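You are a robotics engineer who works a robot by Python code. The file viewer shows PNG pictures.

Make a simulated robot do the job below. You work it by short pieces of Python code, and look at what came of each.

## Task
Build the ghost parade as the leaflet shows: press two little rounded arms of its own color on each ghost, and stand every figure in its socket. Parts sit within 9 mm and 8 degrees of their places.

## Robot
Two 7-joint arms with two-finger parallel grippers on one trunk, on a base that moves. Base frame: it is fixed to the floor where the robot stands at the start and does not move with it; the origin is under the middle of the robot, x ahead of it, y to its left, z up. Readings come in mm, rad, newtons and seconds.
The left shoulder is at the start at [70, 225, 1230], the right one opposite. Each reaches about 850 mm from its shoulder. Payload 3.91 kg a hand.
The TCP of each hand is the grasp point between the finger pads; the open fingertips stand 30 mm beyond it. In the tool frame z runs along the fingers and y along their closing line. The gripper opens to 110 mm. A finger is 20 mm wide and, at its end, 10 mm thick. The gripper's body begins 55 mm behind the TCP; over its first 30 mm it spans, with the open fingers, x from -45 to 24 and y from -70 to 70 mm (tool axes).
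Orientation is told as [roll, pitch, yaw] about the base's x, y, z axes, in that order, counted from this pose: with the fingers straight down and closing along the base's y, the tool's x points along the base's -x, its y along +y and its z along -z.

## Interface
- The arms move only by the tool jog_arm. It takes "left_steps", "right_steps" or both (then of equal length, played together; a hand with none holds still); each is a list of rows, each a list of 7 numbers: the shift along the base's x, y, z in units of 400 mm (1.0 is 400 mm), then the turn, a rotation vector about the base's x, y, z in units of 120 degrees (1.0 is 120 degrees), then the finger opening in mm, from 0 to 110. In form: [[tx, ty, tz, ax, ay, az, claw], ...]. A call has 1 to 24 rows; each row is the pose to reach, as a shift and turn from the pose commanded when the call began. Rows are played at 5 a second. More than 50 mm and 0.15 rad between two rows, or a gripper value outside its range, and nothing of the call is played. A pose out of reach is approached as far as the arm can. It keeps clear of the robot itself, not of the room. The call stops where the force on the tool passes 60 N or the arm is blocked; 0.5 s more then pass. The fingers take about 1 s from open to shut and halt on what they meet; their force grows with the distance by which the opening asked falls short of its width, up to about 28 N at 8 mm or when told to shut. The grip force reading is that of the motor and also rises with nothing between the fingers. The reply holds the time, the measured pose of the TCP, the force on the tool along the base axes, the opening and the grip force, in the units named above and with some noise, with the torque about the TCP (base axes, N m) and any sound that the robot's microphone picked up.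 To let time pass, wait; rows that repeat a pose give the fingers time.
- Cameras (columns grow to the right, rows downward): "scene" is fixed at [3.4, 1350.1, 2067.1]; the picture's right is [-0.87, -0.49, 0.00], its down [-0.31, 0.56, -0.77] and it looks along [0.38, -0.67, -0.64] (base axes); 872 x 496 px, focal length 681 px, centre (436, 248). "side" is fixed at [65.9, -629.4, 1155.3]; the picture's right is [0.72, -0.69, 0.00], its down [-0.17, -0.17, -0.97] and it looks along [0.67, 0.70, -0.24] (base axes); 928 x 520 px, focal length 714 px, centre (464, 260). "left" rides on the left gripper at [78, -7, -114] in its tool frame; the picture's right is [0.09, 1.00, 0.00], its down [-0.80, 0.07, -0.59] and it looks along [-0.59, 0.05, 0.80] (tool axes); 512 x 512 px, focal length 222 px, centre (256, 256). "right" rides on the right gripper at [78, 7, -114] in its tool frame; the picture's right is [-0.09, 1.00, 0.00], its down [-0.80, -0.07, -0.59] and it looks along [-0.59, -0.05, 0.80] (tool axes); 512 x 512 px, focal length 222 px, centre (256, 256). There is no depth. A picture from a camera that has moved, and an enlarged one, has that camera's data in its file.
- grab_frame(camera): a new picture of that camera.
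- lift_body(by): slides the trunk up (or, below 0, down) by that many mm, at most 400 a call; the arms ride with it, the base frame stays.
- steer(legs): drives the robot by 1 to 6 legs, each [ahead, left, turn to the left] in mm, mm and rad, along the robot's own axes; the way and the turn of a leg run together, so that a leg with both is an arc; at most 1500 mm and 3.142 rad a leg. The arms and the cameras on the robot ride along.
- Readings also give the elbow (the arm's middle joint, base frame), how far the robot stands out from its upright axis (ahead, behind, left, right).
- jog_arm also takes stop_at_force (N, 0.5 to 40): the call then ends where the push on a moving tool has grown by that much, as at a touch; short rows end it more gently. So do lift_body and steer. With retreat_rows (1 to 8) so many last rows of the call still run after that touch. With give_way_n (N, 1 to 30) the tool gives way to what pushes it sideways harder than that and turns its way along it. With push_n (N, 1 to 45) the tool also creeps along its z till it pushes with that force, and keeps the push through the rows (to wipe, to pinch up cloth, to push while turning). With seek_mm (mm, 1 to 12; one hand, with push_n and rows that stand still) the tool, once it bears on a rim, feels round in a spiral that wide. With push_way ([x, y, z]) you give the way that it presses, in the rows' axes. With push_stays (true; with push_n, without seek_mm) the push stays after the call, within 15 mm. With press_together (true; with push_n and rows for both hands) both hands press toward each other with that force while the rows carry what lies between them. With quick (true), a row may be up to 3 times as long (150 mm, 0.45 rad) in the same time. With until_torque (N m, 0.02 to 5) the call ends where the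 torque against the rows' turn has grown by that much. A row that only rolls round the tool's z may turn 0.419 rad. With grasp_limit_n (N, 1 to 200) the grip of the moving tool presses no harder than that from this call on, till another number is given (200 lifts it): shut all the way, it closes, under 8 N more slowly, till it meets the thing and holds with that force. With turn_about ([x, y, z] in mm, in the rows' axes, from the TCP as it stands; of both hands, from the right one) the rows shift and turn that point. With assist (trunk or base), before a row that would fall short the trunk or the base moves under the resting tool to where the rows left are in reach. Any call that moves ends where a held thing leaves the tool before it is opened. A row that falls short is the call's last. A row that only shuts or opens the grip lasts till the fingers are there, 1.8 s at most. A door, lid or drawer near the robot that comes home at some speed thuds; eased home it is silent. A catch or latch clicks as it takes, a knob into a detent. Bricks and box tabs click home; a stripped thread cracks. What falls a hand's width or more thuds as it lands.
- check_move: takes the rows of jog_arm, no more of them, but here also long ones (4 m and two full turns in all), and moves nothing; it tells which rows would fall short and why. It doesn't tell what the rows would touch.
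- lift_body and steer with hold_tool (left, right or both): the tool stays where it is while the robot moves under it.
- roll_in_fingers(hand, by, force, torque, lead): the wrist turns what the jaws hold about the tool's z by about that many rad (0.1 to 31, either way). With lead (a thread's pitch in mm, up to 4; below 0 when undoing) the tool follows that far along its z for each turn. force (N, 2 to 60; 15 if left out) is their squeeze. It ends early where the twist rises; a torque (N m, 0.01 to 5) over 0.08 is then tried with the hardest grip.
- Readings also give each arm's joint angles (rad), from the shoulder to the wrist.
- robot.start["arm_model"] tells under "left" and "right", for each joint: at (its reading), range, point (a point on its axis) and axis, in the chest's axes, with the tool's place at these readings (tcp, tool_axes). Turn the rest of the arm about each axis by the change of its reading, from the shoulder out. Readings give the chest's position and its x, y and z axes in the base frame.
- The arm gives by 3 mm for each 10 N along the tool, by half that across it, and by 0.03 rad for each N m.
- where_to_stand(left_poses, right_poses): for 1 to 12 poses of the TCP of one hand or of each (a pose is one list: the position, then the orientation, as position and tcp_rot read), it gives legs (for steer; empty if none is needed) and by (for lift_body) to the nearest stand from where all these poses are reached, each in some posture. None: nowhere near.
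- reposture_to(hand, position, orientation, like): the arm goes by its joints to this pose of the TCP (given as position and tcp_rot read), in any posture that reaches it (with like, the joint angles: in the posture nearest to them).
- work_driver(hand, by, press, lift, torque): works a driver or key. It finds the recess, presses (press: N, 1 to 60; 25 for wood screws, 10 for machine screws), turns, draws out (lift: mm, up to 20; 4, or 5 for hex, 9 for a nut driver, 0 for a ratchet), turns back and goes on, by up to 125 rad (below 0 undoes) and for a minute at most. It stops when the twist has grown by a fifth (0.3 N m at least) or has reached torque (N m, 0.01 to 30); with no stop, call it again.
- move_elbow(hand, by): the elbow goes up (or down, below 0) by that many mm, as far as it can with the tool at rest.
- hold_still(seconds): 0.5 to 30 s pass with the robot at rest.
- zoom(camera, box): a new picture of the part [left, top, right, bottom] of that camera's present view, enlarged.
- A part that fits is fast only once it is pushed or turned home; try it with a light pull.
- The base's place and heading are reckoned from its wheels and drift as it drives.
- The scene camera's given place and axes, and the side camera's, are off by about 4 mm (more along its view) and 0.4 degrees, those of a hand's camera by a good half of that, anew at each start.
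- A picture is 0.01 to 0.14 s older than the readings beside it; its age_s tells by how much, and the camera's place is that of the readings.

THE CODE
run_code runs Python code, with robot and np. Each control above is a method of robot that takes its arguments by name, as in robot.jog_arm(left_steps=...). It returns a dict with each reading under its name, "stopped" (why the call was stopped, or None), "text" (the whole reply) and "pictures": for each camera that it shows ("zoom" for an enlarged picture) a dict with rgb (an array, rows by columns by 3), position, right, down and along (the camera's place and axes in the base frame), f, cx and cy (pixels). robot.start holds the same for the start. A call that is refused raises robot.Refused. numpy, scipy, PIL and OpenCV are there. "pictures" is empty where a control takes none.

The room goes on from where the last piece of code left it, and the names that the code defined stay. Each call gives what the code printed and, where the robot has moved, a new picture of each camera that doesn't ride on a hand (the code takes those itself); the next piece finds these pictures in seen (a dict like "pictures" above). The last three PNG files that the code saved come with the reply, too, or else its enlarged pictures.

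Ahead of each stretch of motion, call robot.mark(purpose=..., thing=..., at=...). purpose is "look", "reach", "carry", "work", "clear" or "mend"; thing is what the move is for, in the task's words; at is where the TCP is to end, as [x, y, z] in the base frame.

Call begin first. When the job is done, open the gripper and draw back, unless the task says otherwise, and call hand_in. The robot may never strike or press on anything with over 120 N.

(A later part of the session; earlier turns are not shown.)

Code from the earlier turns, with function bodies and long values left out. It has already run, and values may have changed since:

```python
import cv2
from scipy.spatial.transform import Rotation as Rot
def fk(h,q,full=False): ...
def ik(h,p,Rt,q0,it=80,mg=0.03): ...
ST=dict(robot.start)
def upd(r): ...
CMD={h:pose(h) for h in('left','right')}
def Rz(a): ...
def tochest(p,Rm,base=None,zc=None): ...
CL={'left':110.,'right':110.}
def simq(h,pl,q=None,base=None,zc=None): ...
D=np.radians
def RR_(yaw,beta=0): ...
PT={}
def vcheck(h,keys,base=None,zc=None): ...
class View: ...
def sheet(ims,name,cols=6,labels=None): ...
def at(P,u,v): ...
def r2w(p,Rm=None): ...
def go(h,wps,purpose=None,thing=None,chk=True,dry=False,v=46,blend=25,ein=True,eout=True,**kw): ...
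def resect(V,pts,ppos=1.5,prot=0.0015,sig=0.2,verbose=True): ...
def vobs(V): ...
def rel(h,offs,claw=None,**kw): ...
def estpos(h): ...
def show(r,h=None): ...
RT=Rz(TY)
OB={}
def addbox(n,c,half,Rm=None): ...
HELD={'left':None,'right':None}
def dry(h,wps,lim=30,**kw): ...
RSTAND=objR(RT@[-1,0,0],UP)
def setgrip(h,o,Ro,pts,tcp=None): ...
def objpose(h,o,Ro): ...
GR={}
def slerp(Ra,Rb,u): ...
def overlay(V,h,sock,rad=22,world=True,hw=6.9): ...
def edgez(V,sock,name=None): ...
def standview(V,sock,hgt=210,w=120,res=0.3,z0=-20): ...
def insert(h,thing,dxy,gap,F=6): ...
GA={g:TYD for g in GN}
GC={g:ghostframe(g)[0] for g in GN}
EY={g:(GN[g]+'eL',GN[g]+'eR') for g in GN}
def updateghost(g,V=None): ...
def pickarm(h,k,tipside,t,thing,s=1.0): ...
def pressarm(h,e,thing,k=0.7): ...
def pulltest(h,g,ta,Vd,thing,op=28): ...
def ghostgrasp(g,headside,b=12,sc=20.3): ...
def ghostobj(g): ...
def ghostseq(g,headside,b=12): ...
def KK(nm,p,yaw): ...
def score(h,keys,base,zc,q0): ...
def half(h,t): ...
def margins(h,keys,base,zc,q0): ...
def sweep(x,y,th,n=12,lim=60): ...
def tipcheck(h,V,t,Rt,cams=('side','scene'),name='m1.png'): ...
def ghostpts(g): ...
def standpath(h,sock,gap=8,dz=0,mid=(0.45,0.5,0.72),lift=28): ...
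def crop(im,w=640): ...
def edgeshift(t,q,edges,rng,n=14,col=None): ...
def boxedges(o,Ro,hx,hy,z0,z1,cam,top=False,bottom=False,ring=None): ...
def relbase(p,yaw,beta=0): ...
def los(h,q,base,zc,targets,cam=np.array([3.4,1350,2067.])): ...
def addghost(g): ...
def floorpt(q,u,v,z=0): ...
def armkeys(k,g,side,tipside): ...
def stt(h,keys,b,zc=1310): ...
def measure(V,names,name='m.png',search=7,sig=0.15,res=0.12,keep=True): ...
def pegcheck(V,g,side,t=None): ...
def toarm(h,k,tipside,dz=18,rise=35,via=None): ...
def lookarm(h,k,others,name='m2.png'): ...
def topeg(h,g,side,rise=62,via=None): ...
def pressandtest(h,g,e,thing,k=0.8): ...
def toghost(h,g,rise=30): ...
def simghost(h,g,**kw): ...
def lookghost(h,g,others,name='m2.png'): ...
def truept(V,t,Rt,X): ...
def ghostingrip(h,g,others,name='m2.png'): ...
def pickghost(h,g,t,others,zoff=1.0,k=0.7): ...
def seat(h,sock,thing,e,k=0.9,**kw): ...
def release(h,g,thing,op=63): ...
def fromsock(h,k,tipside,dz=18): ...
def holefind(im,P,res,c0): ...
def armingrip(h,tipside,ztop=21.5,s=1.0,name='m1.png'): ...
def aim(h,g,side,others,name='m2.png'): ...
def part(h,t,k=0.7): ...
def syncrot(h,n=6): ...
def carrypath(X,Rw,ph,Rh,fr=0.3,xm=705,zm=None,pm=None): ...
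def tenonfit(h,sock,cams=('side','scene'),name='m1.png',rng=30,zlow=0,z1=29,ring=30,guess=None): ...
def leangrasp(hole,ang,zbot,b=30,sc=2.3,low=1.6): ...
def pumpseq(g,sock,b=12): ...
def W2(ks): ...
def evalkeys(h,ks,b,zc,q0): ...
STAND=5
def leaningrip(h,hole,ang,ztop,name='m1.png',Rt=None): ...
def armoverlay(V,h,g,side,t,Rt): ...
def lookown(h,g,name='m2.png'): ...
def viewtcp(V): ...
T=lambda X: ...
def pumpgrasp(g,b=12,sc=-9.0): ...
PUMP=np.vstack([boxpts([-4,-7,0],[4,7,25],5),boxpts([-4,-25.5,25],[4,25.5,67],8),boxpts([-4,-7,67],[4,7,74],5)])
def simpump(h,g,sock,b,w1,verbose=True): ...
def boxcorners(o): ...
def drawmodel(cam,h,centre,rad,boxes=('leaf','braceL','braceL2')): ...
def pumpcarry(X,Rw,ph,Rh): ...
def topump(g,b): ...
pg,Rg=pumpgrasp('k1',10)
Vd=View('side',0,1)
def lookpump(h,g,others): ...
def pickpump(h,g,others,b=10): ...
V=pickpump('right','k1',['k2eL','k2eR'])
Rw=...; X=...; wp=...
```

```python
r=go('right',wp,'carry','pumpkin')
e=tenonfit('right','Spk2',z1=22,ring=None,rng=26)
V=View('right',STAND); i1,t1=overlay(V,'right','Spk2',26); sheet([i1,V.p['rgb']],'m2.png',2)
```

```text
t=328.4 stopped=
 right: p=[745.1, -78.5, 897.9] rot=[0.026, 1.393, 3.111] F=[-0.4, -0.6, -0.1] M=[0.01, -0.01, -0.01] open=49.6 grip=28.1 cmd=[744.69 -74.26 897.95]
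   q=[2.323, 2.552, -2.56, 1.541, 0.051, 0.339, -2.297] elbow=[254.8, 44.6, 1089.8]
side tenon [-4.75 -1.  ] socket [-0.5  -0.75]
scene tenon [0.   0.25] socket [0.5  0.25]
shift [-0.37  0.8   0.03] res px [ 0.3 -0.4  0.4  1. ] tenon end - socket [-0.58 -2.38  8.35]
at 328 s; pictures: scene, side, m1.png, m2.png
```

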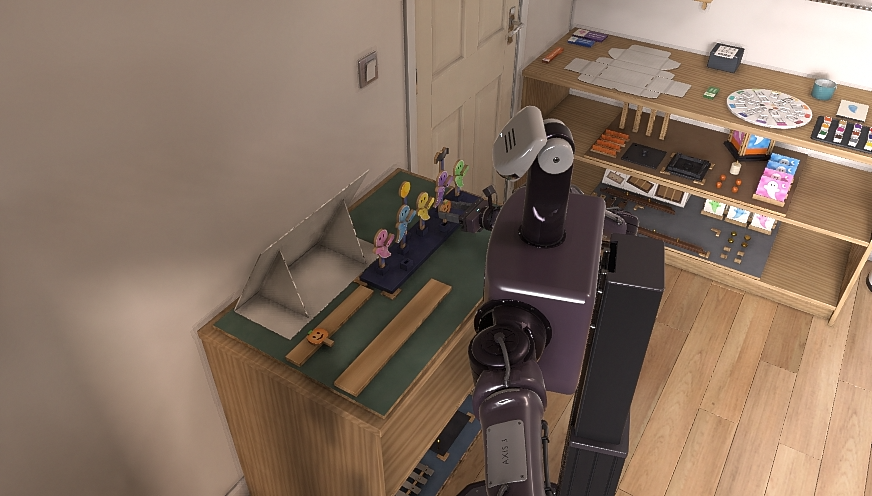

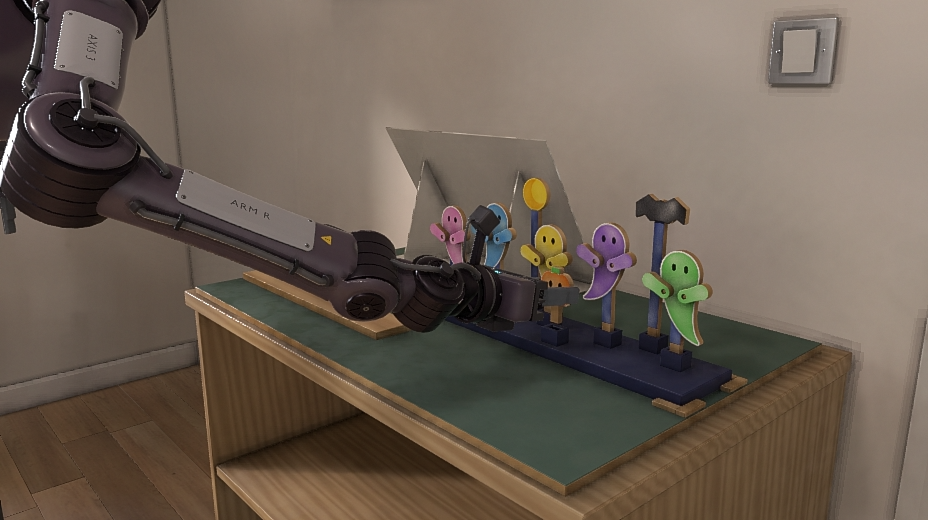

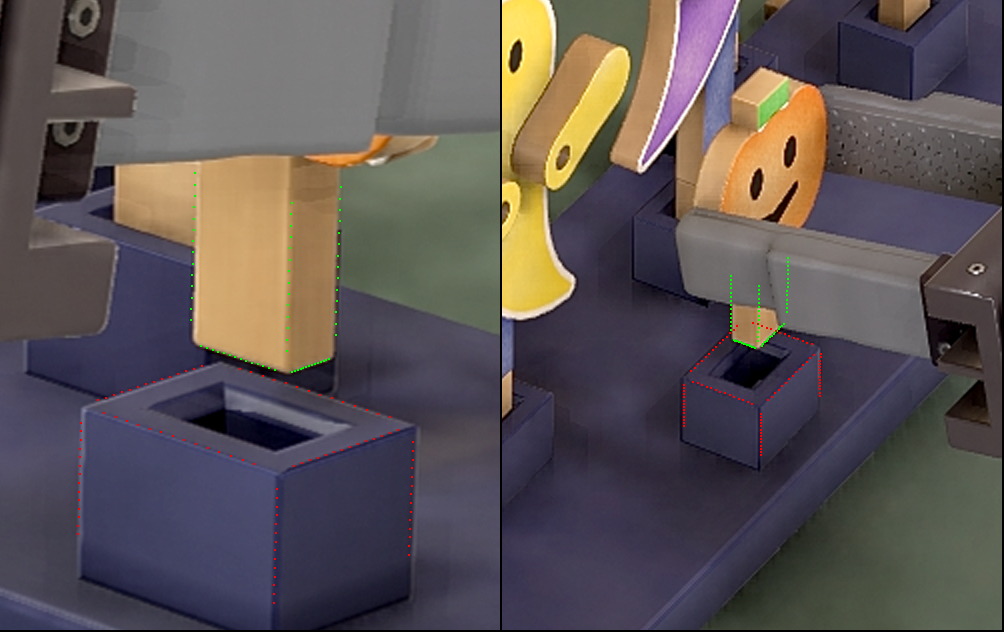

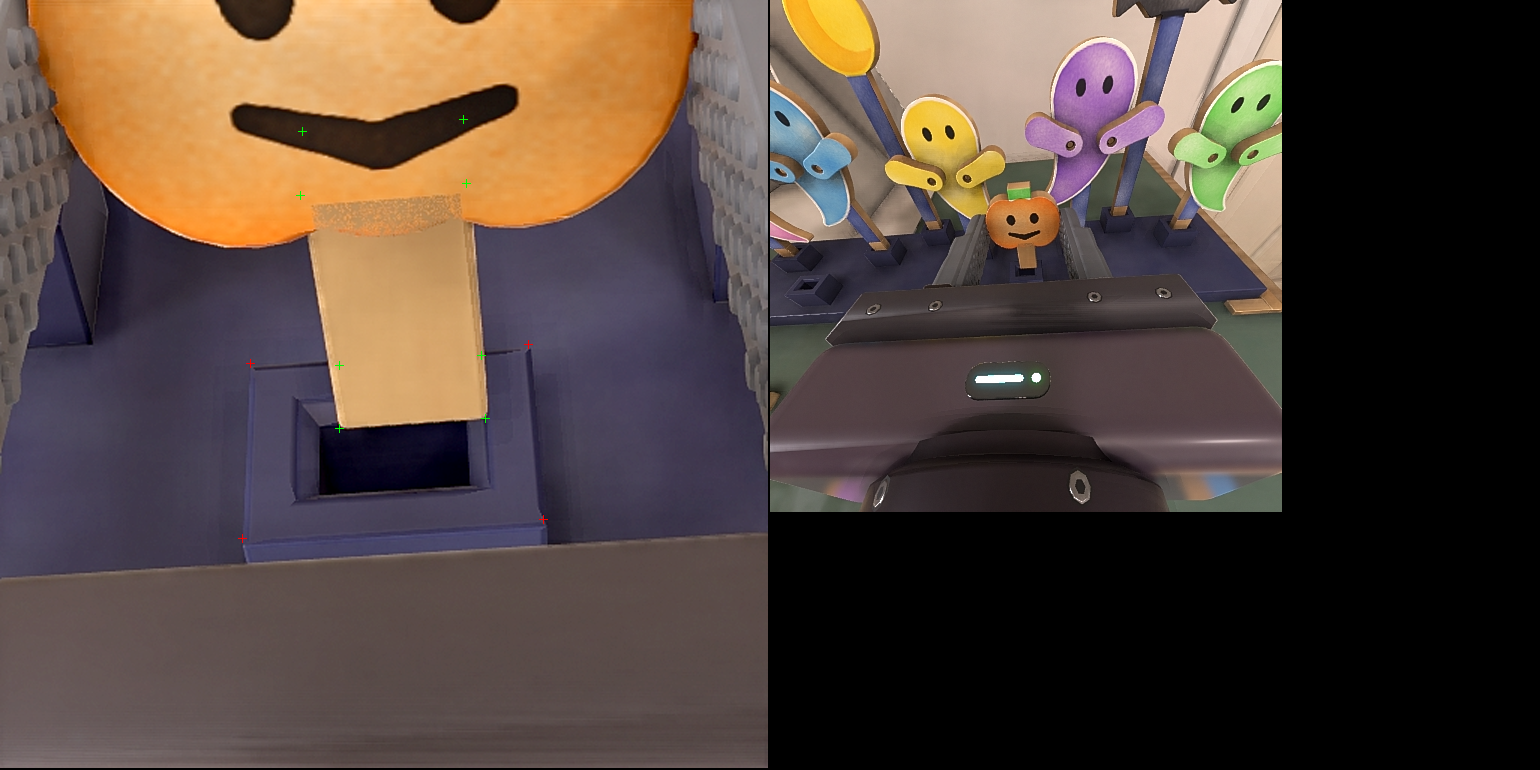

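```python
c=vcheck('right',[('',CMD['right'][0]+[0.5,2.2,-z],CMD['right'][1]) for z in(10,20,34)]+[('',CMD['right'][0]+[-55,2.2,-18],CMD['right'][1])]); print(c)
def seatp(h,sock,e,k=0.9):
    if np.hypot(*e[:2])>1.6:
        d=np.r_[-k*e[:2],-(e[2]-3)]; robot.mark(purpose='carry',thing='pumpkin',at=[float(x) for x in CMD[h][0]+d-[0,0,23]])
        rel(h,[d*[1,1,0.55],d],quiet=True); e=tenonfit(h,sock,z1=22,ring=None,rng=16)
        if np.hypot(*e[:2])>1.8: print('still off'); return None
    r=insert(h,'pumpkin',-0.8*e[:2],e[2])
    V=View(h,STAND); sheet([standview(V,sock,80,res=0.2),standview(View('side',0,1),sock,80,res=0.2),standview(View('scene',0,1),sock,80,res=0.2)],'m2.png',3); return r
if 'every row' in c: r=seatp('right','Spk2',e)
```

```text
row 1, 2, 3, 4 (row 1: joint 2, 3 at its end (1 is at the shoulder); short by 6.0 mm and 0.0 rad; another posture of the arm reaches the last pose; with assist the robot looks for a place from which the rows are in reach)
at 328 s; pictures: scene, side
```

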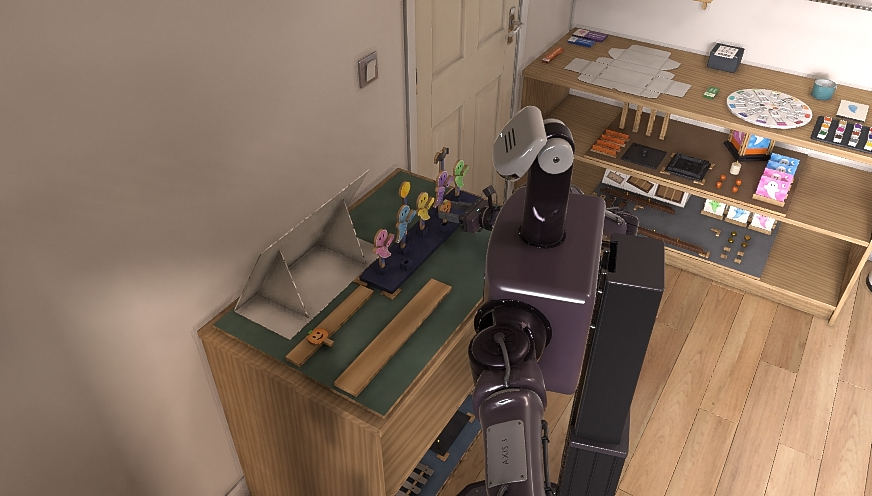

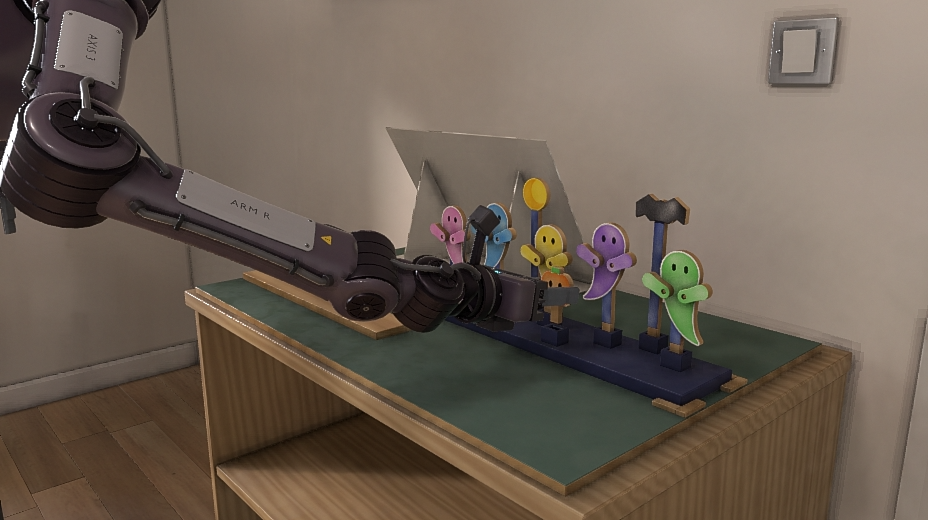

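```python
def nullcurve(h,q,sgn,n=60,step=0.05):
    q=np.array(q,float); p0,R0_=fk(h,q); out=[]; prev=None; C=np.array(ST['chest axes']).T; c=np.array(ST['chest position'])
    for i in range(n):
        p,Rm,J,A=fk(h,q,True); Jm=np.array([np.r_[np.cross(A[k],p-J[k])/300,A[k]] for k in range(7)]).T
        v=np.linalg.svd(Jm)[2][-1]; v=v*(np.sign(v@prev) if prev is not None else sgn*np.sign(v[0])); prev=v
        er=np.r_[(p0-p)/300,Rot.from_matrix(R0_@Rm.T).as_rotvec()]; q=q+step*v+np.linalg.pinv(Jm)@er; out.append((q.copy(),C@J[3]+c))
    return out
q0=ST['right_joint angles']
for q,el in nullcurve('right',q0,-1,70)[::6]: print(q,el.round())
c0=CMD['right']
for d in([0.5,2.2,0],[0.5,2.2,-3],[0,0,-5],[0,0,-28],[-16,0,20]): print(d,vcheck('right',[('',c0[0]+d,c0[1])])[:110])
```

```text
[ 2.31  2.53 -2.58  1.54  0.08  0.34 -2.27] [ 249.   43. 1088.]
[ 2.23  2.42 -2.68  1.53  0.28  0.32 -2.13] [ 258.   20. 1114.]
[ 2.16  2.29 -2.79  1.52  0.47  0.28 -1.99] [ 275.   -1. 1139.]
[ 2.11  2.16 -2.9   1.49  0.65  0.21 -1.85] [ 298.  -19. 1163.]
[ 2.07  2.03 -3.03  1.47  0.82  0.13 -1.72] [ 327.  -31. 1183.]
[ 2.07  1.89 -3.19  1.43  0.97  0.03 -1.61] [ 359.  -38. 1201.]
[ 2.14  1.78 -3.39  1.41  1.09 -0.07 -1.52] [ 389.  -40. 1212.]
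[ 2.28  1.72 -3.62  1.39  1.16 -0.14 -1.47] [ 410.  -39. 1218.]
[ 2.46  1.68 -3.85  1.38  1.2  -0.18 -1.44] [ 422.  -37. 1221.]
[ 2.65  1.66 -4.07  1.37  1.22 -0.21 -1.42] [ 429.  -36. 1222.]
[ 2.85  1.65 -4.3   1.37  1.24 -0.23 -1.4 ] [ 435.  -35. 1223.]
[ 3.05  1.65 -4.52  1.36  1.25 -0.25 -1.39] [ 439.  -34. 1224.]
[0.5, 2.2, 0] every row is in reach
[0.5, 2.2, -3] every row is in reach
[0, 0, -5] every row is in reach
[0, 0, -28] row 1 (row 1: joint 2, 3 at its end (1 is at the shoulder); short by 20.0 mm and 0.0 rad; another posture of t
[-16, 0, 20] every row is in reach
at 328 s; pictures: scene, side
```

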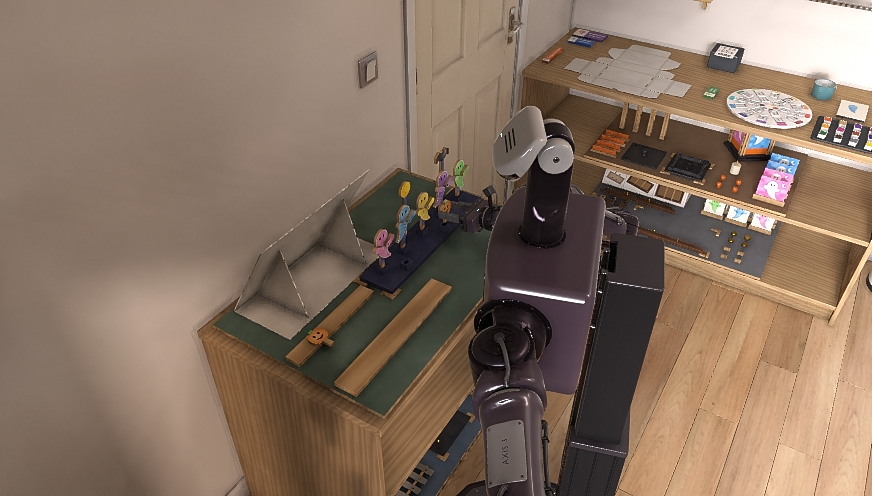

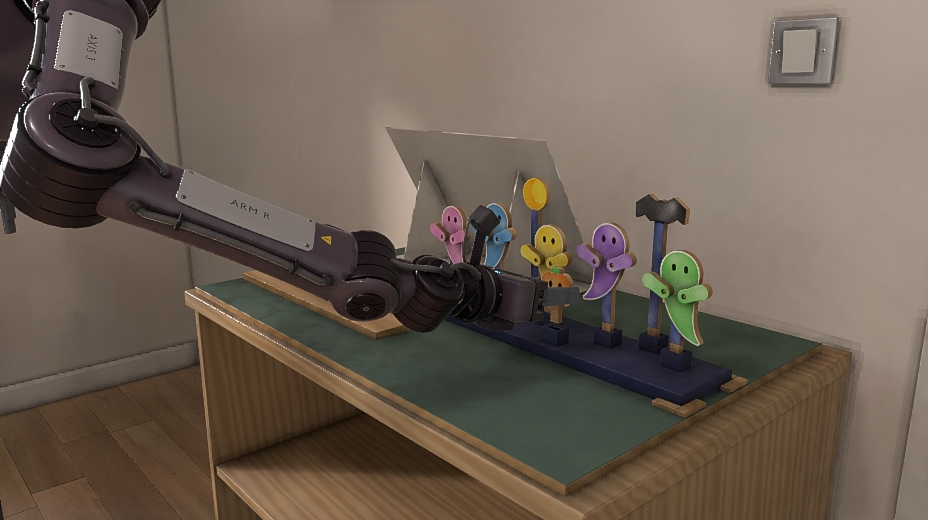

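```python
robot.mark(purpose='carry',thing='pumpkin',at=[float(x) for x in CMD['right'][0]+[0.5,2.1,-28]])
rel('right',[[0.5,2.1,0]],quiet=True); e=tenonfit('right','Spk2',z1=22,ring=None,rng=16)
if np.hypot(*e[:2])<1.3:
    z0=estpos('right')[2]
    r=upd(robot.lift_body(by=-float(e[2]+22.5),stop_at_force=5))
    for h in CMD: CMD[h]=(estpos(h),CMD[h][1])
    show(r); print('went down',z0-CMD['right'][0][2],'of',e[2]+20,ST['chest position'])
    V=View('right',STAND); sheet([standview(V,'Spk2',80,res=0.2),standview(View('side',0,1),'Spk2',80,res=0.2),standview(View('scene',0,1),'Spk2',80,res=0.2)],'m2.png',3)
```

```text
side tenon [-3.   -1.75] socket [-0.5  -0.75]
scene tenon [ 0.75 -0.5 ] socket [0.75 0.  ]
shift [-0.34  0.38  0.27] res px [ 0.2 -0.2  0.2  0.7] tenon end - socket [-0.23 -0.86  7.78]
t=331.3 stopped=
 left: p=[378.3, 1000.9, 863.7] rot=[-0.004, 0.003, 0.603] F=[0.1, -0.3, 0.8] M=[0.01, 0.0, 0.0] open=32.3 grip=0.0 cmd=[ 377.04 1001.25  863.79]
   q=[1.379, 1.862, -1.819, 1.977, -1.15, -0.112, 2.005] elbow=[118.3, 958.4, 1247.6]
 right: p=[744.3, -75.5, 868.1] rot=[0.025, 1.396, 3.112] F=[-0.6, 0.2, 3.4] M=[0.03, -0.05, -0.03] open=49.6 grip=27.8 cmd=[744.73 -74.69 867.94]
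   q=[2.334, 2.56, -2.559, 1.543, 0.042, 0.337, -2.307] elbow=[249.7, 46.0, 1059.7]
went down 28.512844983928403 of 27.780878076609156 [246.3, 458.4, 1238.4]
at 331 s; pictures: scene, side, m1.png, m2.png
```

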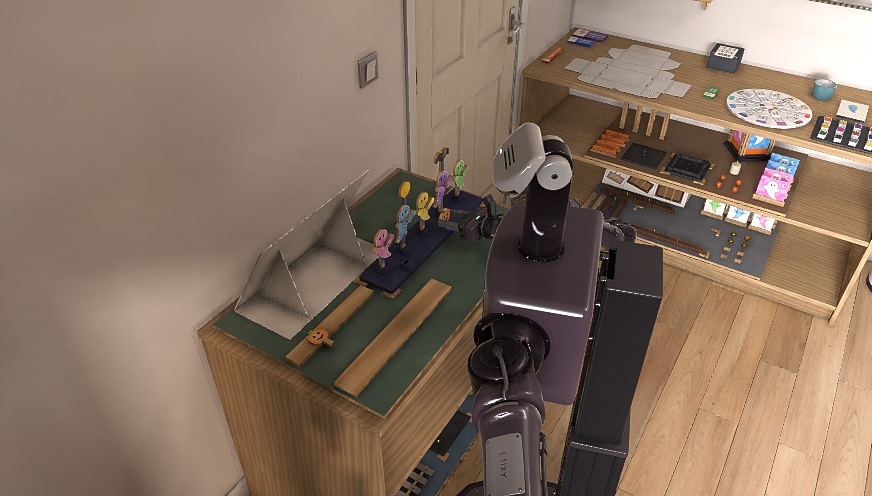

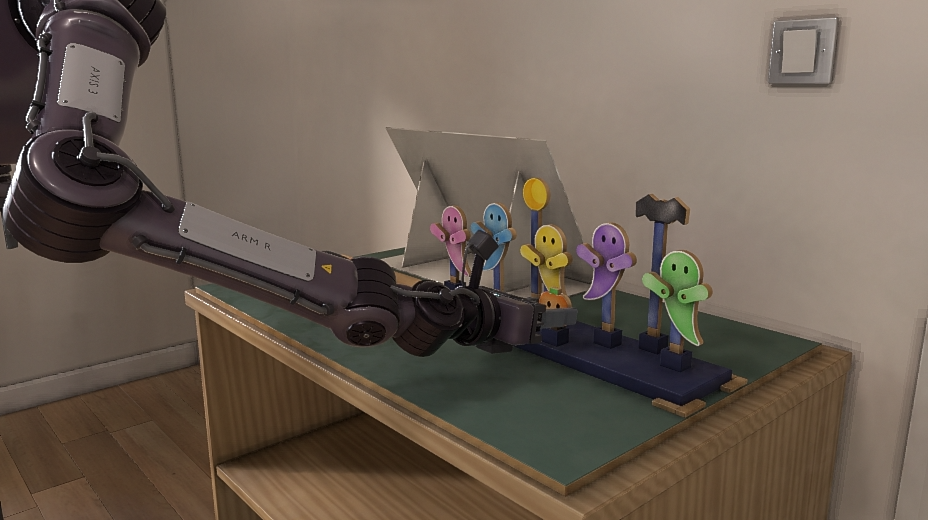

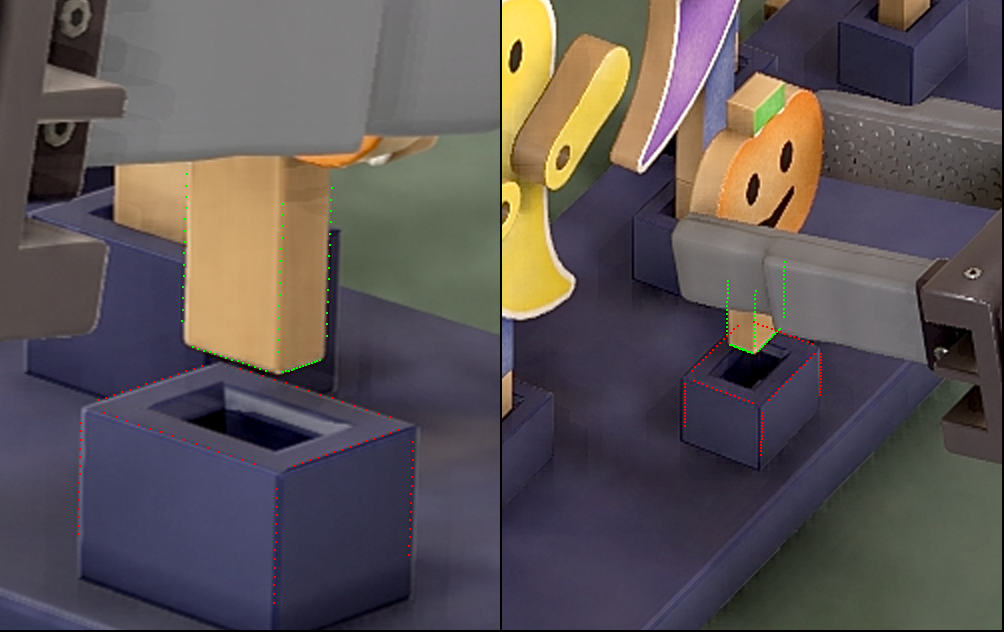

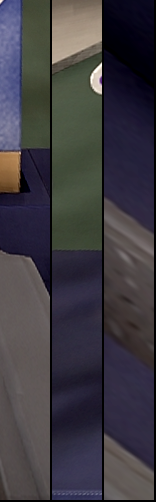

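```python
sheet([standview(V,'Spk2',80,90,0.2),standview(View('side',0,1),'Spk2',80,90,0.2),standview(View('scene',0,1),'Spk2',80,90,0.2)],'m2.png',3)
def addpump(n,sock): addbox(n,PT[sock]+[0,0,27],[4,26,27])
addpump('pump1','Spk2'); OB['pumpkins']=(np.array([829,410,808.9]),np.array([23,145,6.]),RT); addbox('k2',GC['k2']+[-14,0,-4],[37,26,4])
X,Rw=r2w(*CMD['right'])
def topump2(b):
    pg,Rg=pumpgrasp('k2',b)
    return [(X+[-26,0,26],Rw,63,14),(np.array([695,30,925.]),slerp(Rw,Rg,0.42),63,50),(np.array([690,280,925.]),slerp(Rw,Rg,0.8),64,80),(np.array([725,pg[1]-12,895.]),Rg,64,45),(pg+[-45,2,26],Rg,64,22)]
for b in(10,): simpump('right','k2','Spk1',b,topump2(b))
```

```text
rows 19 clear: {'fing-pumpkins': (1, 18), 'fing-k2': (4, 18), 'body-leaf': (8, 17), 'fing-pump1': (9, 0), 'fing-cab': (13, 18), 'body-braceL2': (25, 16), 'body-braceL': (25, 18), 'wrist-leaf': (26, 17), 'fing-Spk2': (33, 0)} q_end [ 1.56  0.13 -2.25  0.81 -1.13  0.59 -0.51]
[723. -71. 884.] [ 2.25  2.56 -2.52  1.61  0.06  0.32 -2.27] 0.0
[702. -11. 912.] [ 1.95  2.48 -2.31  2.01 -0.23 -0.14 -2.05] 0.0
[694.  85. 925.] [ 1.9   2.19 -2.14  2.23 -0.81 -0.48 -1.45] 0.0
[691. 222. 925.] [ 1.99  1.46 -2.24  2.23 -1.2  -0.36 -0.56] 0.0
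[705. 356. 912.] [ 1.85  0.82 -2.15  1.94 -1.16  0.05 -0.19] 0.0
[764. 463. 881.] [ 1.68  0.36 -2.11  1.33 -1.16  0.39 -0.29] 0.0
[833. 466. 847.] [ 1.56  0.13 -2.25  0.81 -1.13  0.59 -0.51] 0.0
  rows 16 clear: {'held-Spk1': (-7, 15), 'held-plate': (0, 15), 'held-k2': (11, 0), 'fing-k2': (12, 0), 'body-leaf': (12, 0), 'fing-Spk1': (16, 15), 'body-lying': (18, 15), 'held-pumpkins': (19, 0), 'held-cab': (19, 15), 'fing-pumpkins': (20, 0), 'body-braceL2': (24, 0), 'body-braceL': (27, 0), 'held-pinkarms': (28, 14), 'body-cab': (31, 15), 'fing-cab': (32, 0), 'wrist-leaf': (32, 0), 'fing-plate': (32, 15), 'held-bluearms': (33, 14), 'held-Spink': (33, 15), 'held-Sblue': (33, 15), 'fing-pinkarms': (35, 14), 'held-pinkbody': (36, 15), 'held-bluebody': (36, 15), 'fing-pinkstick': (37, 15), 'fing-pinkbody': (37, 15), 'fing-bluestick': (37, 15), 'fing-bluebody': (37, 15), 'fing-Spink': (37, 15), 'fing-Sblue': (37, 15), 'held-pinkhead': (38, 14), 'fing-bluearms': (39, 13), 'held-pinkstick': (39, 14), 'held-bluestick': (40, 15)} q_end [ 0.92  1.26 -2.36  1.78  1.46 -0.6  -1.93]
[825. 466. 866.] tenon [778. 468. 838.] [ 1.61  0.18 -2.2   0.93 -1.16  0.55 -0.48] 0.0
[729. 409. 915.] tenon [691. 411. 876.] [ 1.8   0.65 -2.08  1.84 -1.16  0.01 -0.12] 0.0
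[710. 299. 930.] tenon [689. 300. 879.] [ 1.94  1.12 -2.26  2.28 -1.1  -0.57 -0.22] 0.001
[710. 201. 932.] tenon [711. 201. 877.] [ 1.75  1.89 -2.49  2.4   0.09 -0.86 -1.69] 0.0
[727. 147. 920.] tenon [750. 146. 870.] [ 1.26  1.53 -2.56  2.12  1.24 -0.58 -2.04] 0.001
[748. 133. 868.] tenon [776. 131. 821.] [ 0.92  1.26 -2.36  1.78  1.46 -0.6  -1.93] 0.001
every row is in reach
at 331 s; pictures: scene, side, m2.png
```

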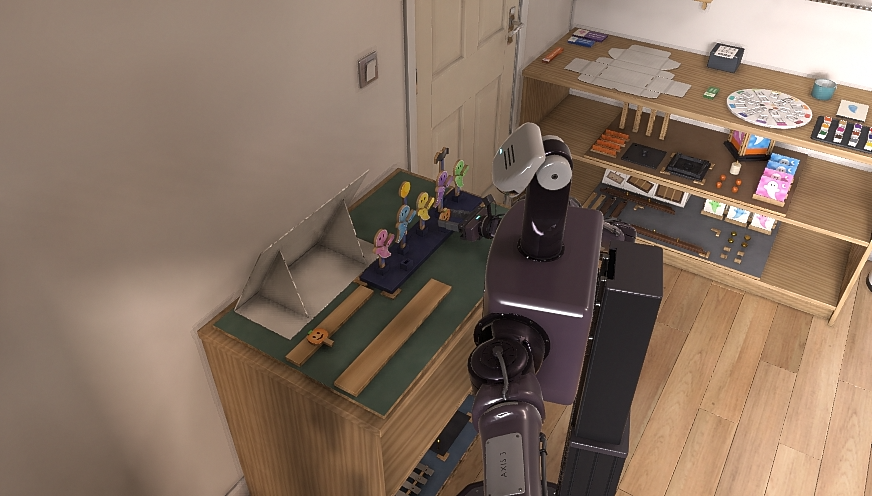

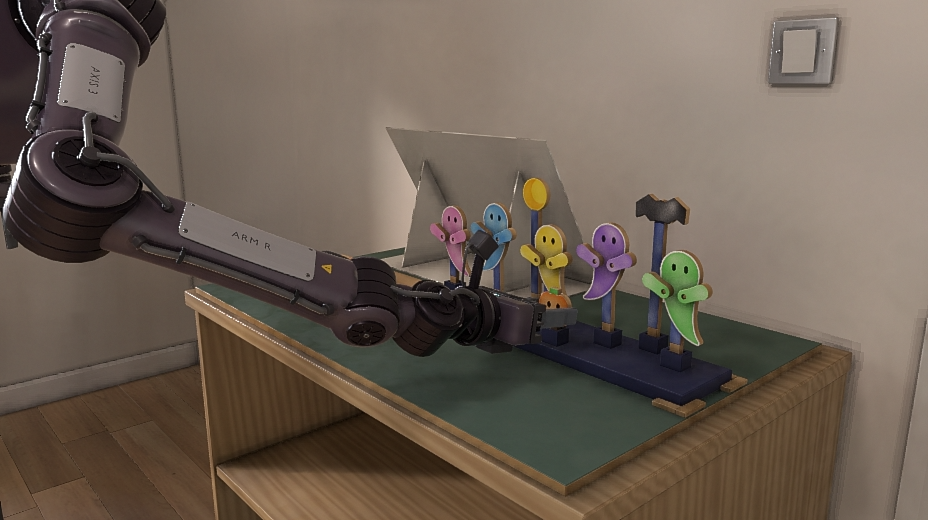

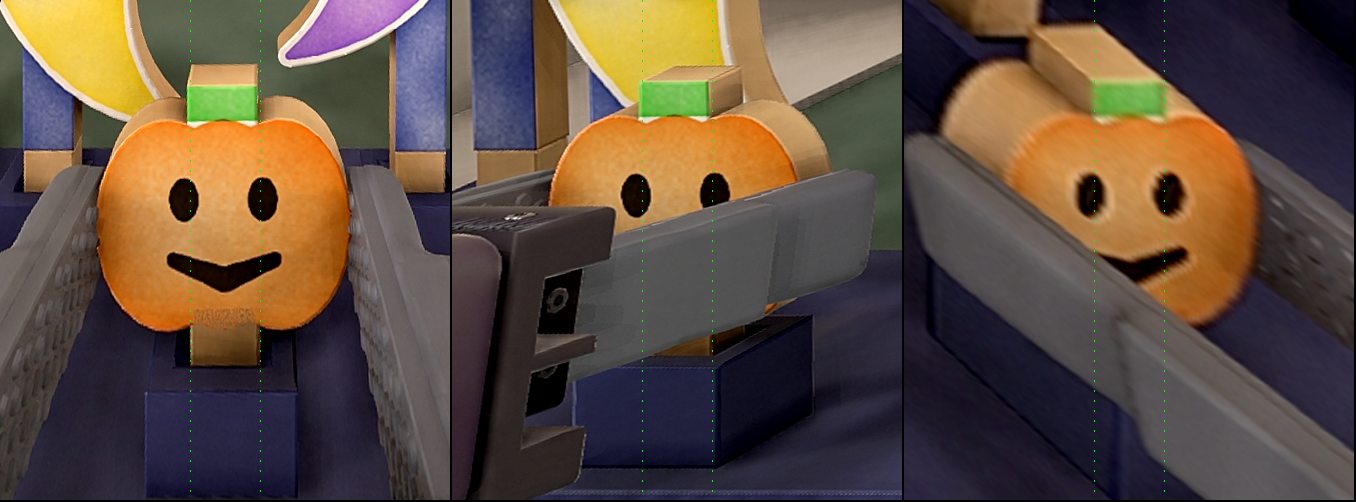

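```python
pg,Rg=pumpgrasp('k2',10); wp=topump2(10)+[(pg+[-10,0,19],Rg,64)]
cl=CL['right']; CL['right']=63; h0=HELD['right']; HELD['right']=None; pl=dry('right',wp,30); CL['right']=cl
release('right',None,'pumpkin')
r=go('right',wp,'reach','pumpkin')
V,t,Rt=lookpump('right','k2',[]); print('target',pg+[-10,0,19])
sheet([drawmodel('side','right',[900,460,960],130,('leaf',)),drawmodel('scene','right',[900,460,960],150,('leaf',))],'m1.png',2)
sheet([standview(View('side',0,1),'Spk2',80,90,0.2),V.p['rgb']],'m3.png',2)
```

```text
19 every row is in reach
  rows 19 clear: {'fing-pump1': (8, 0), 'fing-k2': (13, 18), 'body-leaf': (13, 18), 'fing-pumpkins': (20, 18), 'body-braceL2': (25, 18), 'body-braceL': (27, 18)} q_end [ 1.61  0.19 -2.21  0.94 -1.15  0.55 -0.47]
t=336.7 stopped=
 right: p=[831.0, 462.7, 864.5] rot=[-0.001, -0.179, 3.09] F=[0.3, 0.3, 0.9] M=[-0.04, -0.01, 0.02] open=63.8 grip=0.2 cmd=[831.86 462.67 866.03]
   q=[1.574, 0.246, -2.056, 0.963, -1.251, 0.426, -0.527] elbow=[671.9, 273.5, 1232.1]
right {'k2eL': [0.7, -0.4], 'k2eR': [0.7, -0.3]}
resect d [-0.23  0.66 -0.03] [-0.01 -0.   -0.  ] rms 0.14 tcp [821.6  466.81 864.4 ] cmd [823.23 466.36 866.03] read [822.37 466.39 864.5 ] rot vs cmd [-0.03  0.26 -0.06]
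target [823.23 466.36 866.03]
at 337 s; pictures: scene, side, m2.png, m1.png, m3.png
```

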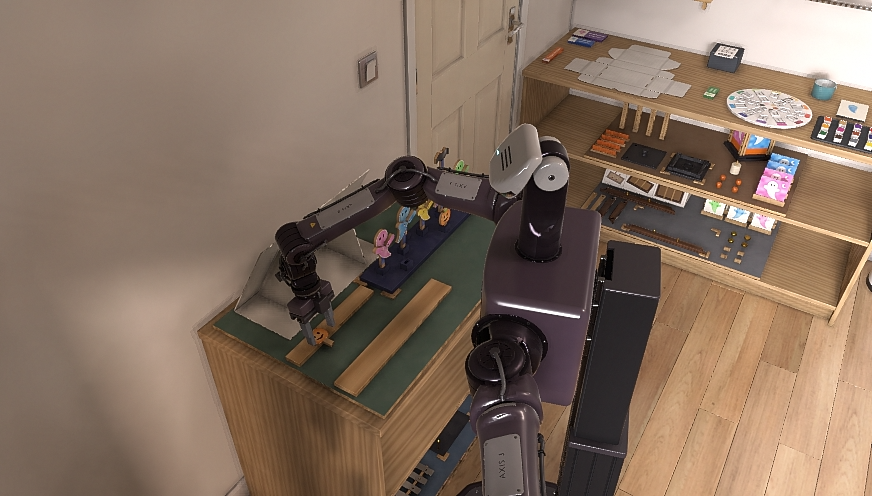

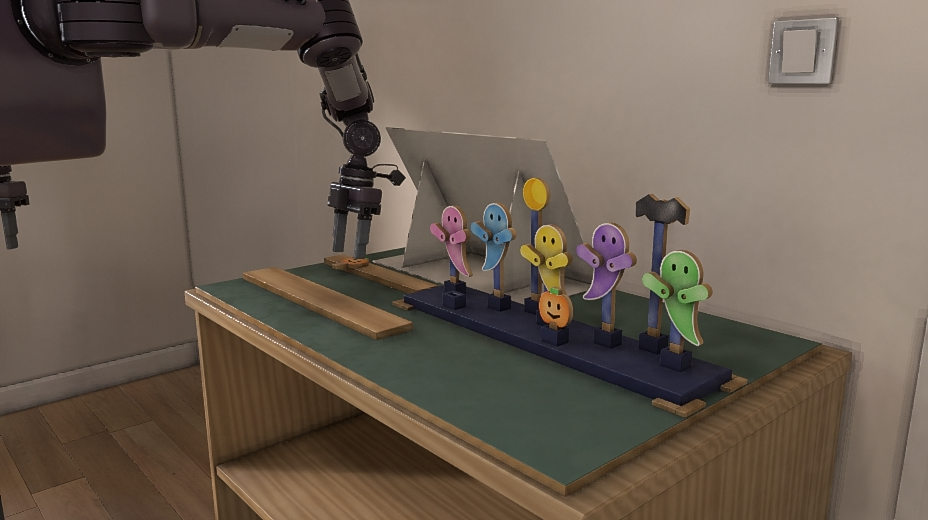

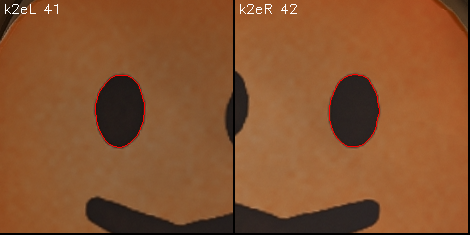

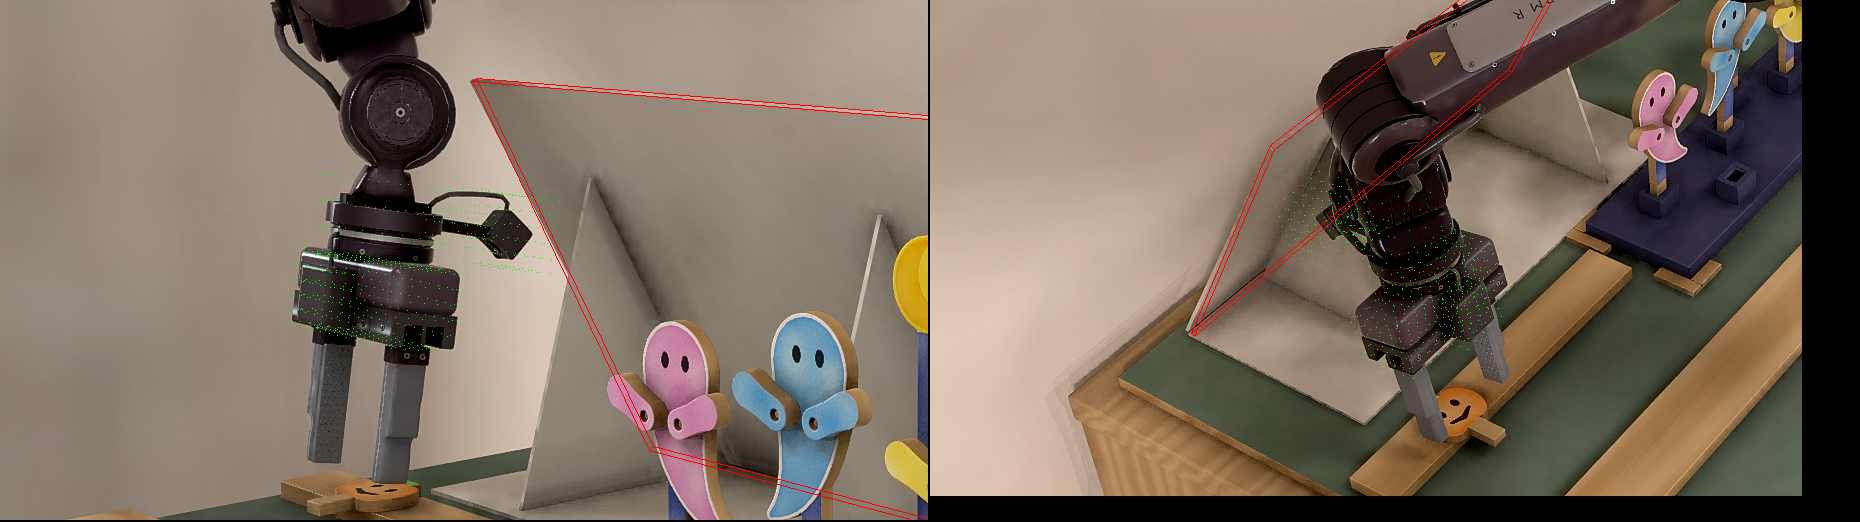

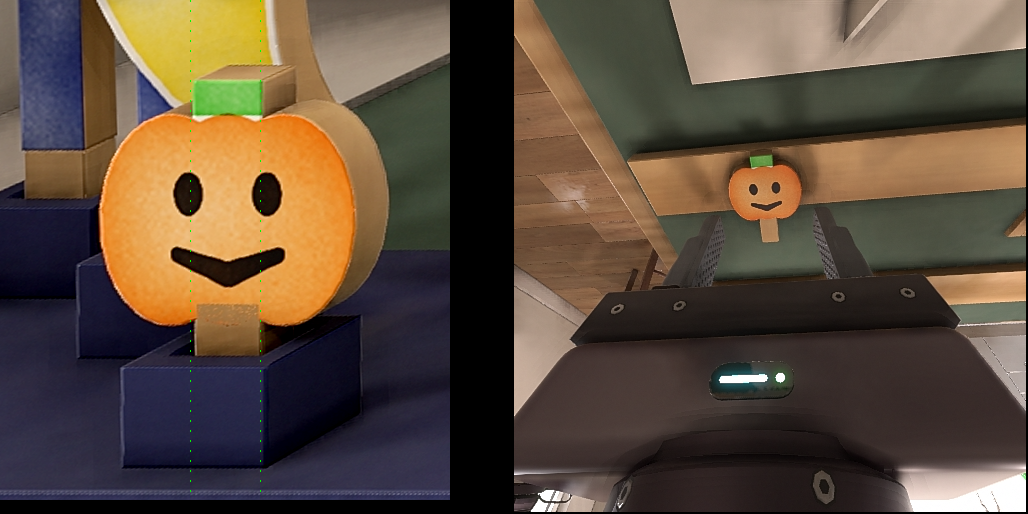

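```python
V=pickpump('right','k2',[])
if V is not None:
    X,Rw=r2w(*CMD['right']); ph,Rh=objpose('right',PT['Spk1']+[0,0,9],RSTAND); wp=pumpcarry(X,Rw,ph,Rh); pl=dry('right',wp+[(ph-[0,0,30],Rh,0)],30)
    q=ST['right_joint angles']
    for x in pl:
        q,er=ik('right',*tochest(x[0],x[1]),q,mg=0.005); print(r2w(x[0]).round(),q,round(er,3))
```

```text
right {'k2eL': [0.7, -0.4], 'k2eR': [0.7, -0.3]}
resect d [-0.23  0.66 -0.03] [-0.01 -0.   -0.  ] rms 0.14 tcp [821.6  466.81 864.41] cmd [823.23 466.36 866.03] read [822.37 466.39 864.5 ] rot vs cmd [-0.03  0.26 -0.06]
err [-1.63  0.45 -0.62]
t=338.9 stopped=
 right: p=[843.4, 462.6, 845.5] rot=[-0.002, -0.172, 3.089] F=[0.7, 0.8, -1.1] M=[0.01, 0.0, -0.03] open=62.9 grip=0.1 cmd=[843.08 462.27 847.49]
   q=[1.527, 0.185, -2.096, 0.834, -1.225, 0.461, -0.574] elbow=[669.6, 293.1, 1215.6]
right {'k2eL': [0.4, -0.2], 'k2eR': [0.4, -0.2]}
resect d [-0.13  0.27  0.34] [-0. -0.  0.] rms 0.21 tcp [834.29 467.09 846.17] cmd [834.46 466.03 847.49] read [834.77 466.36 845.5 ] rot vs cmd [0.03 0.02 0.04]
left to go [-1.05 -0.73 -0.15]
t=340.4 stopped=
 right: p=[843.8, 463.1, 846.1] rot=[0.004, -0.175, 3.088] F=[0.6, -0.2, 1.3] M=[-0.02, 0.02, 0.0] open=49.4 grip=28.2 cmd=[843.08 461.68 847.49]
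   q=[1.527, 0.176, -2.1, 0.82, -1.23, 0.468, -0.578] elbow=[666.7, 293.7, 1214.4]
right {'k2eL': [1.9, 0.4], 'k2eR': [2.1, 0.4]}
moved [1.36 0.47 0.  ] eyes angle -2.2801652940455575 tenon angle -1.9759903362589888 width 14.0
(array([-42.07,   0.39,  35.11]), array([[-0.17,  0.01,  0.98],
       [ 0.  ,  1.  , -0.01],
       [-0.98,  0.  , -0.17]]))
16 every row is in reach
  rows 16 clear: {'held-Spk1': (-8, 14), 'held-plate': (-1, 15), 'body-leaf': (10, 0), 'fing-k2': (12, 0), 'held-k2': (12, 0), 'fing-Spk1': (15, 15), 'body-lying': (18, 15), 'held-cab': (18, 15), 'fing-pumpkins': (20, 0), 'held-pumpkins': (20, 0), 'body-braceL2': (23, 0), 'body-braceL': (26, 0), 'held-pinkarms': (28, 14)} q_end [ 0.89  1.28 -2.32  1.79  1.46 -0.59 -1.93]
[826. 465. 867.] [ 1.57  0.22 -2.07  0.91 -1.26  0.45 -0.55] 0.0
[785. 460. 882.] [ 1.61  0.37 -1.98  1.23 -1.27  0.31 -0.41] 0.0
[753. 437. 900.] [ 1.66  0.55 -1.94  1.57 -1.26  0.14 -0.25] 0.001
[730. 408. 915.] [ 1.71  0.7  -1.95  1.84 -1.26 -0.04 -0.14] 0.0
[716. 375. 925.] [ 1.76  0.84 -1.98  2.04 -1.25 -0.22 -0.09] 0.0
[712. 337. 928.] [ 1.78  0.99 -2.03  2.18 -1.23 -0.4  -0.12] 0.0
[710. 298. 930.] [ 1.8   1.18 -2.09  2.29 -1.17 -0.6  -0.24] 0.0
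[707. 260. 933.] [ 1.79  1.43 -2.16  2.37 -0.98 -0.79 -0.52] 0.0
[707. 226. 933.] [ 1.72  1.74 -2.24  2.42 -0.51 -0.9  -1.1 ] 0.0
[710. 201. 932.] [ 1.56  1.85 -2.34  2.41  0.13 -0.85 -1.64] 0.001
[716. 183. 928.] [ 1.47  1.79 -2.47  2.35  0.61 -0.75 -1.91] 0.0
[722. 165. 924.] [ 1.4   1.68 -2.56  2.26  0.96 -0.64 -2.02] 0.0
[728. 147. 921.] [ 1.26  1.54 -2.56  2.13  1.25 -0.57 -2.04] 0.001
[742. 133. 906.] [ 1.16  1.37 -2.56  1.95  1.46 -0.58 -1.99] 0.0
[749. 133. 881.] [ 0.99  1.3  -2.41  1.84  1.46 -0.6  -1.94] 0.0
[749. 133. 868.] [ 0.89  1.28 -2.32  1.79  1.46 -0.59 -1.93] 0.001
at 340 s; pictures: scene, side, m2.png, m1.png
```

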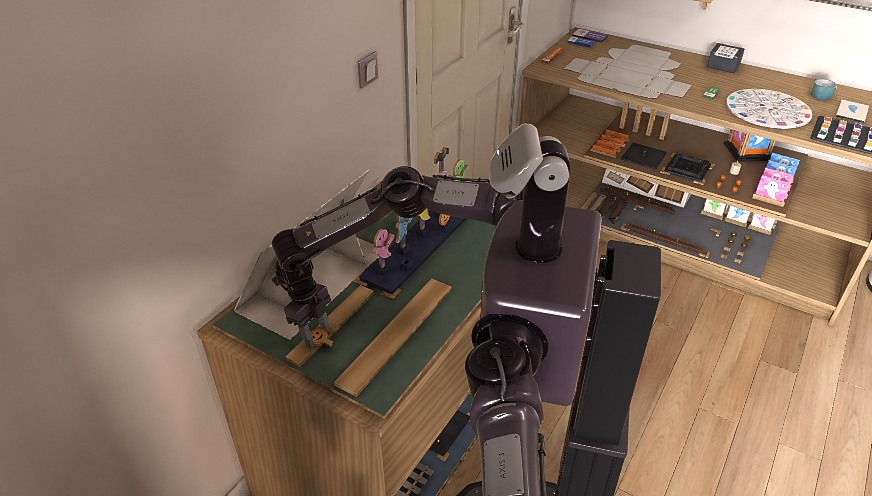

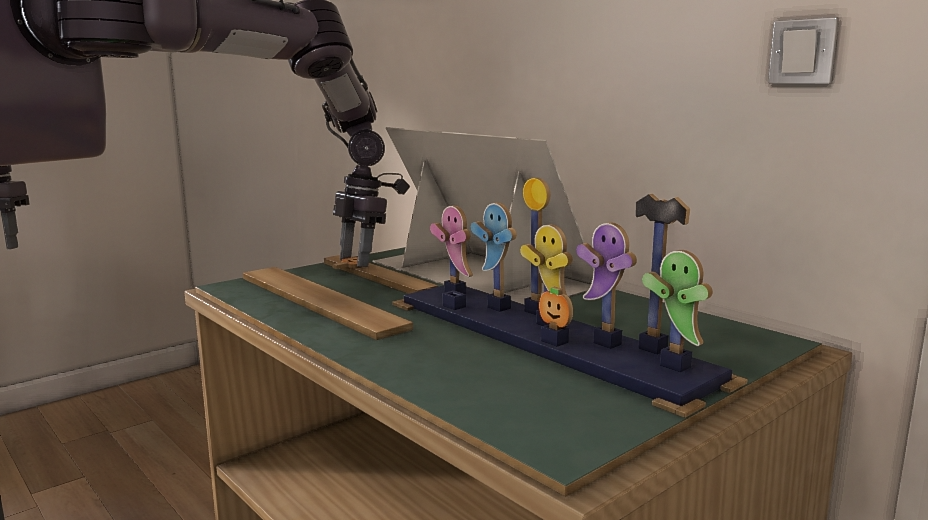

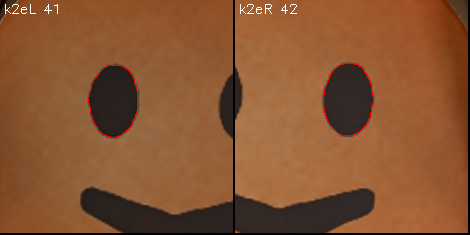

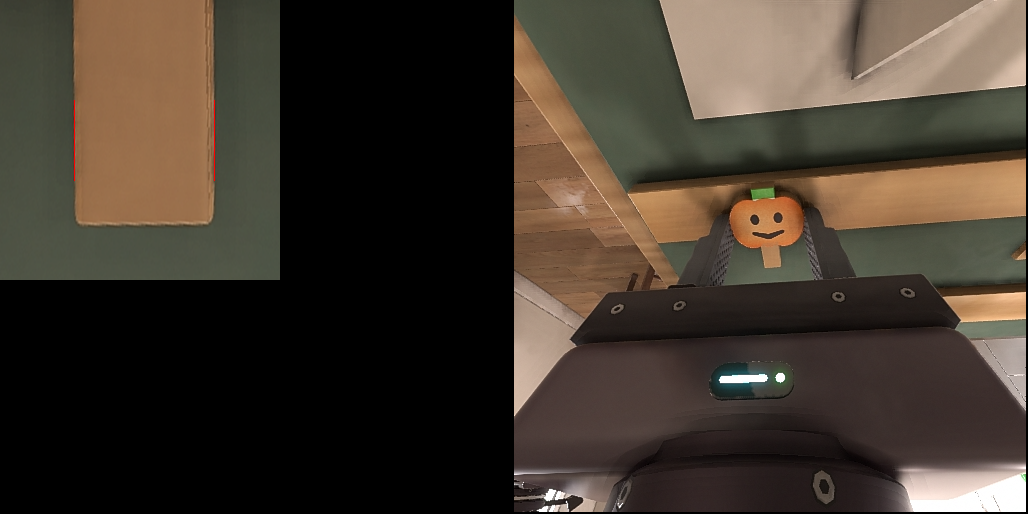

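```python
wp=[(X+[-2,0,17],Rw,0,10),(X+[-60,-4,38],Rw,0,30),(np.array([730,X[1]-80,920.]),slerp(Rw,Rh,0.2),0,50),(np.array([722,ph[1]+(X[1]-ph[1])*0.25,922.]),slerp(Rw,Rh,0.6),0,50),(ph+[-12,0,18],Rh,0,12),(ph,Rh,0)]
pl=dry('right',wp+[(ph-[0,0,30],Rh,0)],30); print(simq('right',pl))
r=go('right',wp,'carry','pumpkin')
e=tenonfit('right','Spk1',z1=22,ring=None,rng=26)
V=View('right',STAND); i1,t1=overlay(V,'right','Spk1',26); sheet([i1,V.p['rgb']],'m2.png',2)
c0=CMD['right']
for d in([-e[0],-e[1],-5],[-e[0],-e[1],-18],[-e[0],-e[1],-32]): print(d,vcheck('right',[('',c0[0]+d,c0[1])])[:110])
```

```text
16 every row is in reach
  rows 16 clear: {'held-Spk1': (-8, 14), 'held-plate': (-1, 15), 'body-leaf': (10, 0), 'fing-k2': (12, 0), 'held-k2': (12, 0), 'fing-Spk1': (15, 15), 'body-lying': (18, 15), 'held-cab': (18, 15), 'fing-pumpkins': (20, 0), 'held-pumpkins': (20, 0), 'body-braceL2': (23, 0), 'body-braceL': (26, 0), 'held-pinkarms': (28, 14)} q_end [ 0.89  1.28 -2.32  1.79  1.46 -0.59 -1.93]
(array([ 0.89,  1.28, -2.32,  1.79,  1.46, -0.59, -1.93]), np.float64(0.001))
t=344.1 stopped=
 right: p=[757.0, 128.0, 897.1] rot=[-0.019, 1.393, 3.064] F=[-0.2, -0.6, -0.3] M=[0.01, 0.0, 0.0] open=49.3 grip=27.7 cmd=[755.31 129.51 897.59]
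   q=[0.85, 1.393, -2.211, 1.913, 1.398, -0.545, -1.988] elbow=[484.3, -17.6, 1185.2]
side tenon [-0.75 -2.5 ] socket [ 1.5 -0.5]
scene tenon [-0.5 -1. ] socket [0.5 0. ]
shift [-0.07  0.61  0.52] res px [ 0.4 -0.4  0.4  0.9] tenon end - socket [ 0.62 -0.77  8.74]
[np.float64(-0.6175819247133632), np.float64(0.7657285177140238), -5] every row is in reach
[np.float64(-0.6175819247133632), np.float64(0.7657285177140238), -18] every row is in reach
[np.float64(-0.6175819247133632), np.float64(0.7657285177140238), -32] every row is in reach
at 344 s; pictures: scene, side, m1.png, m2.png
```

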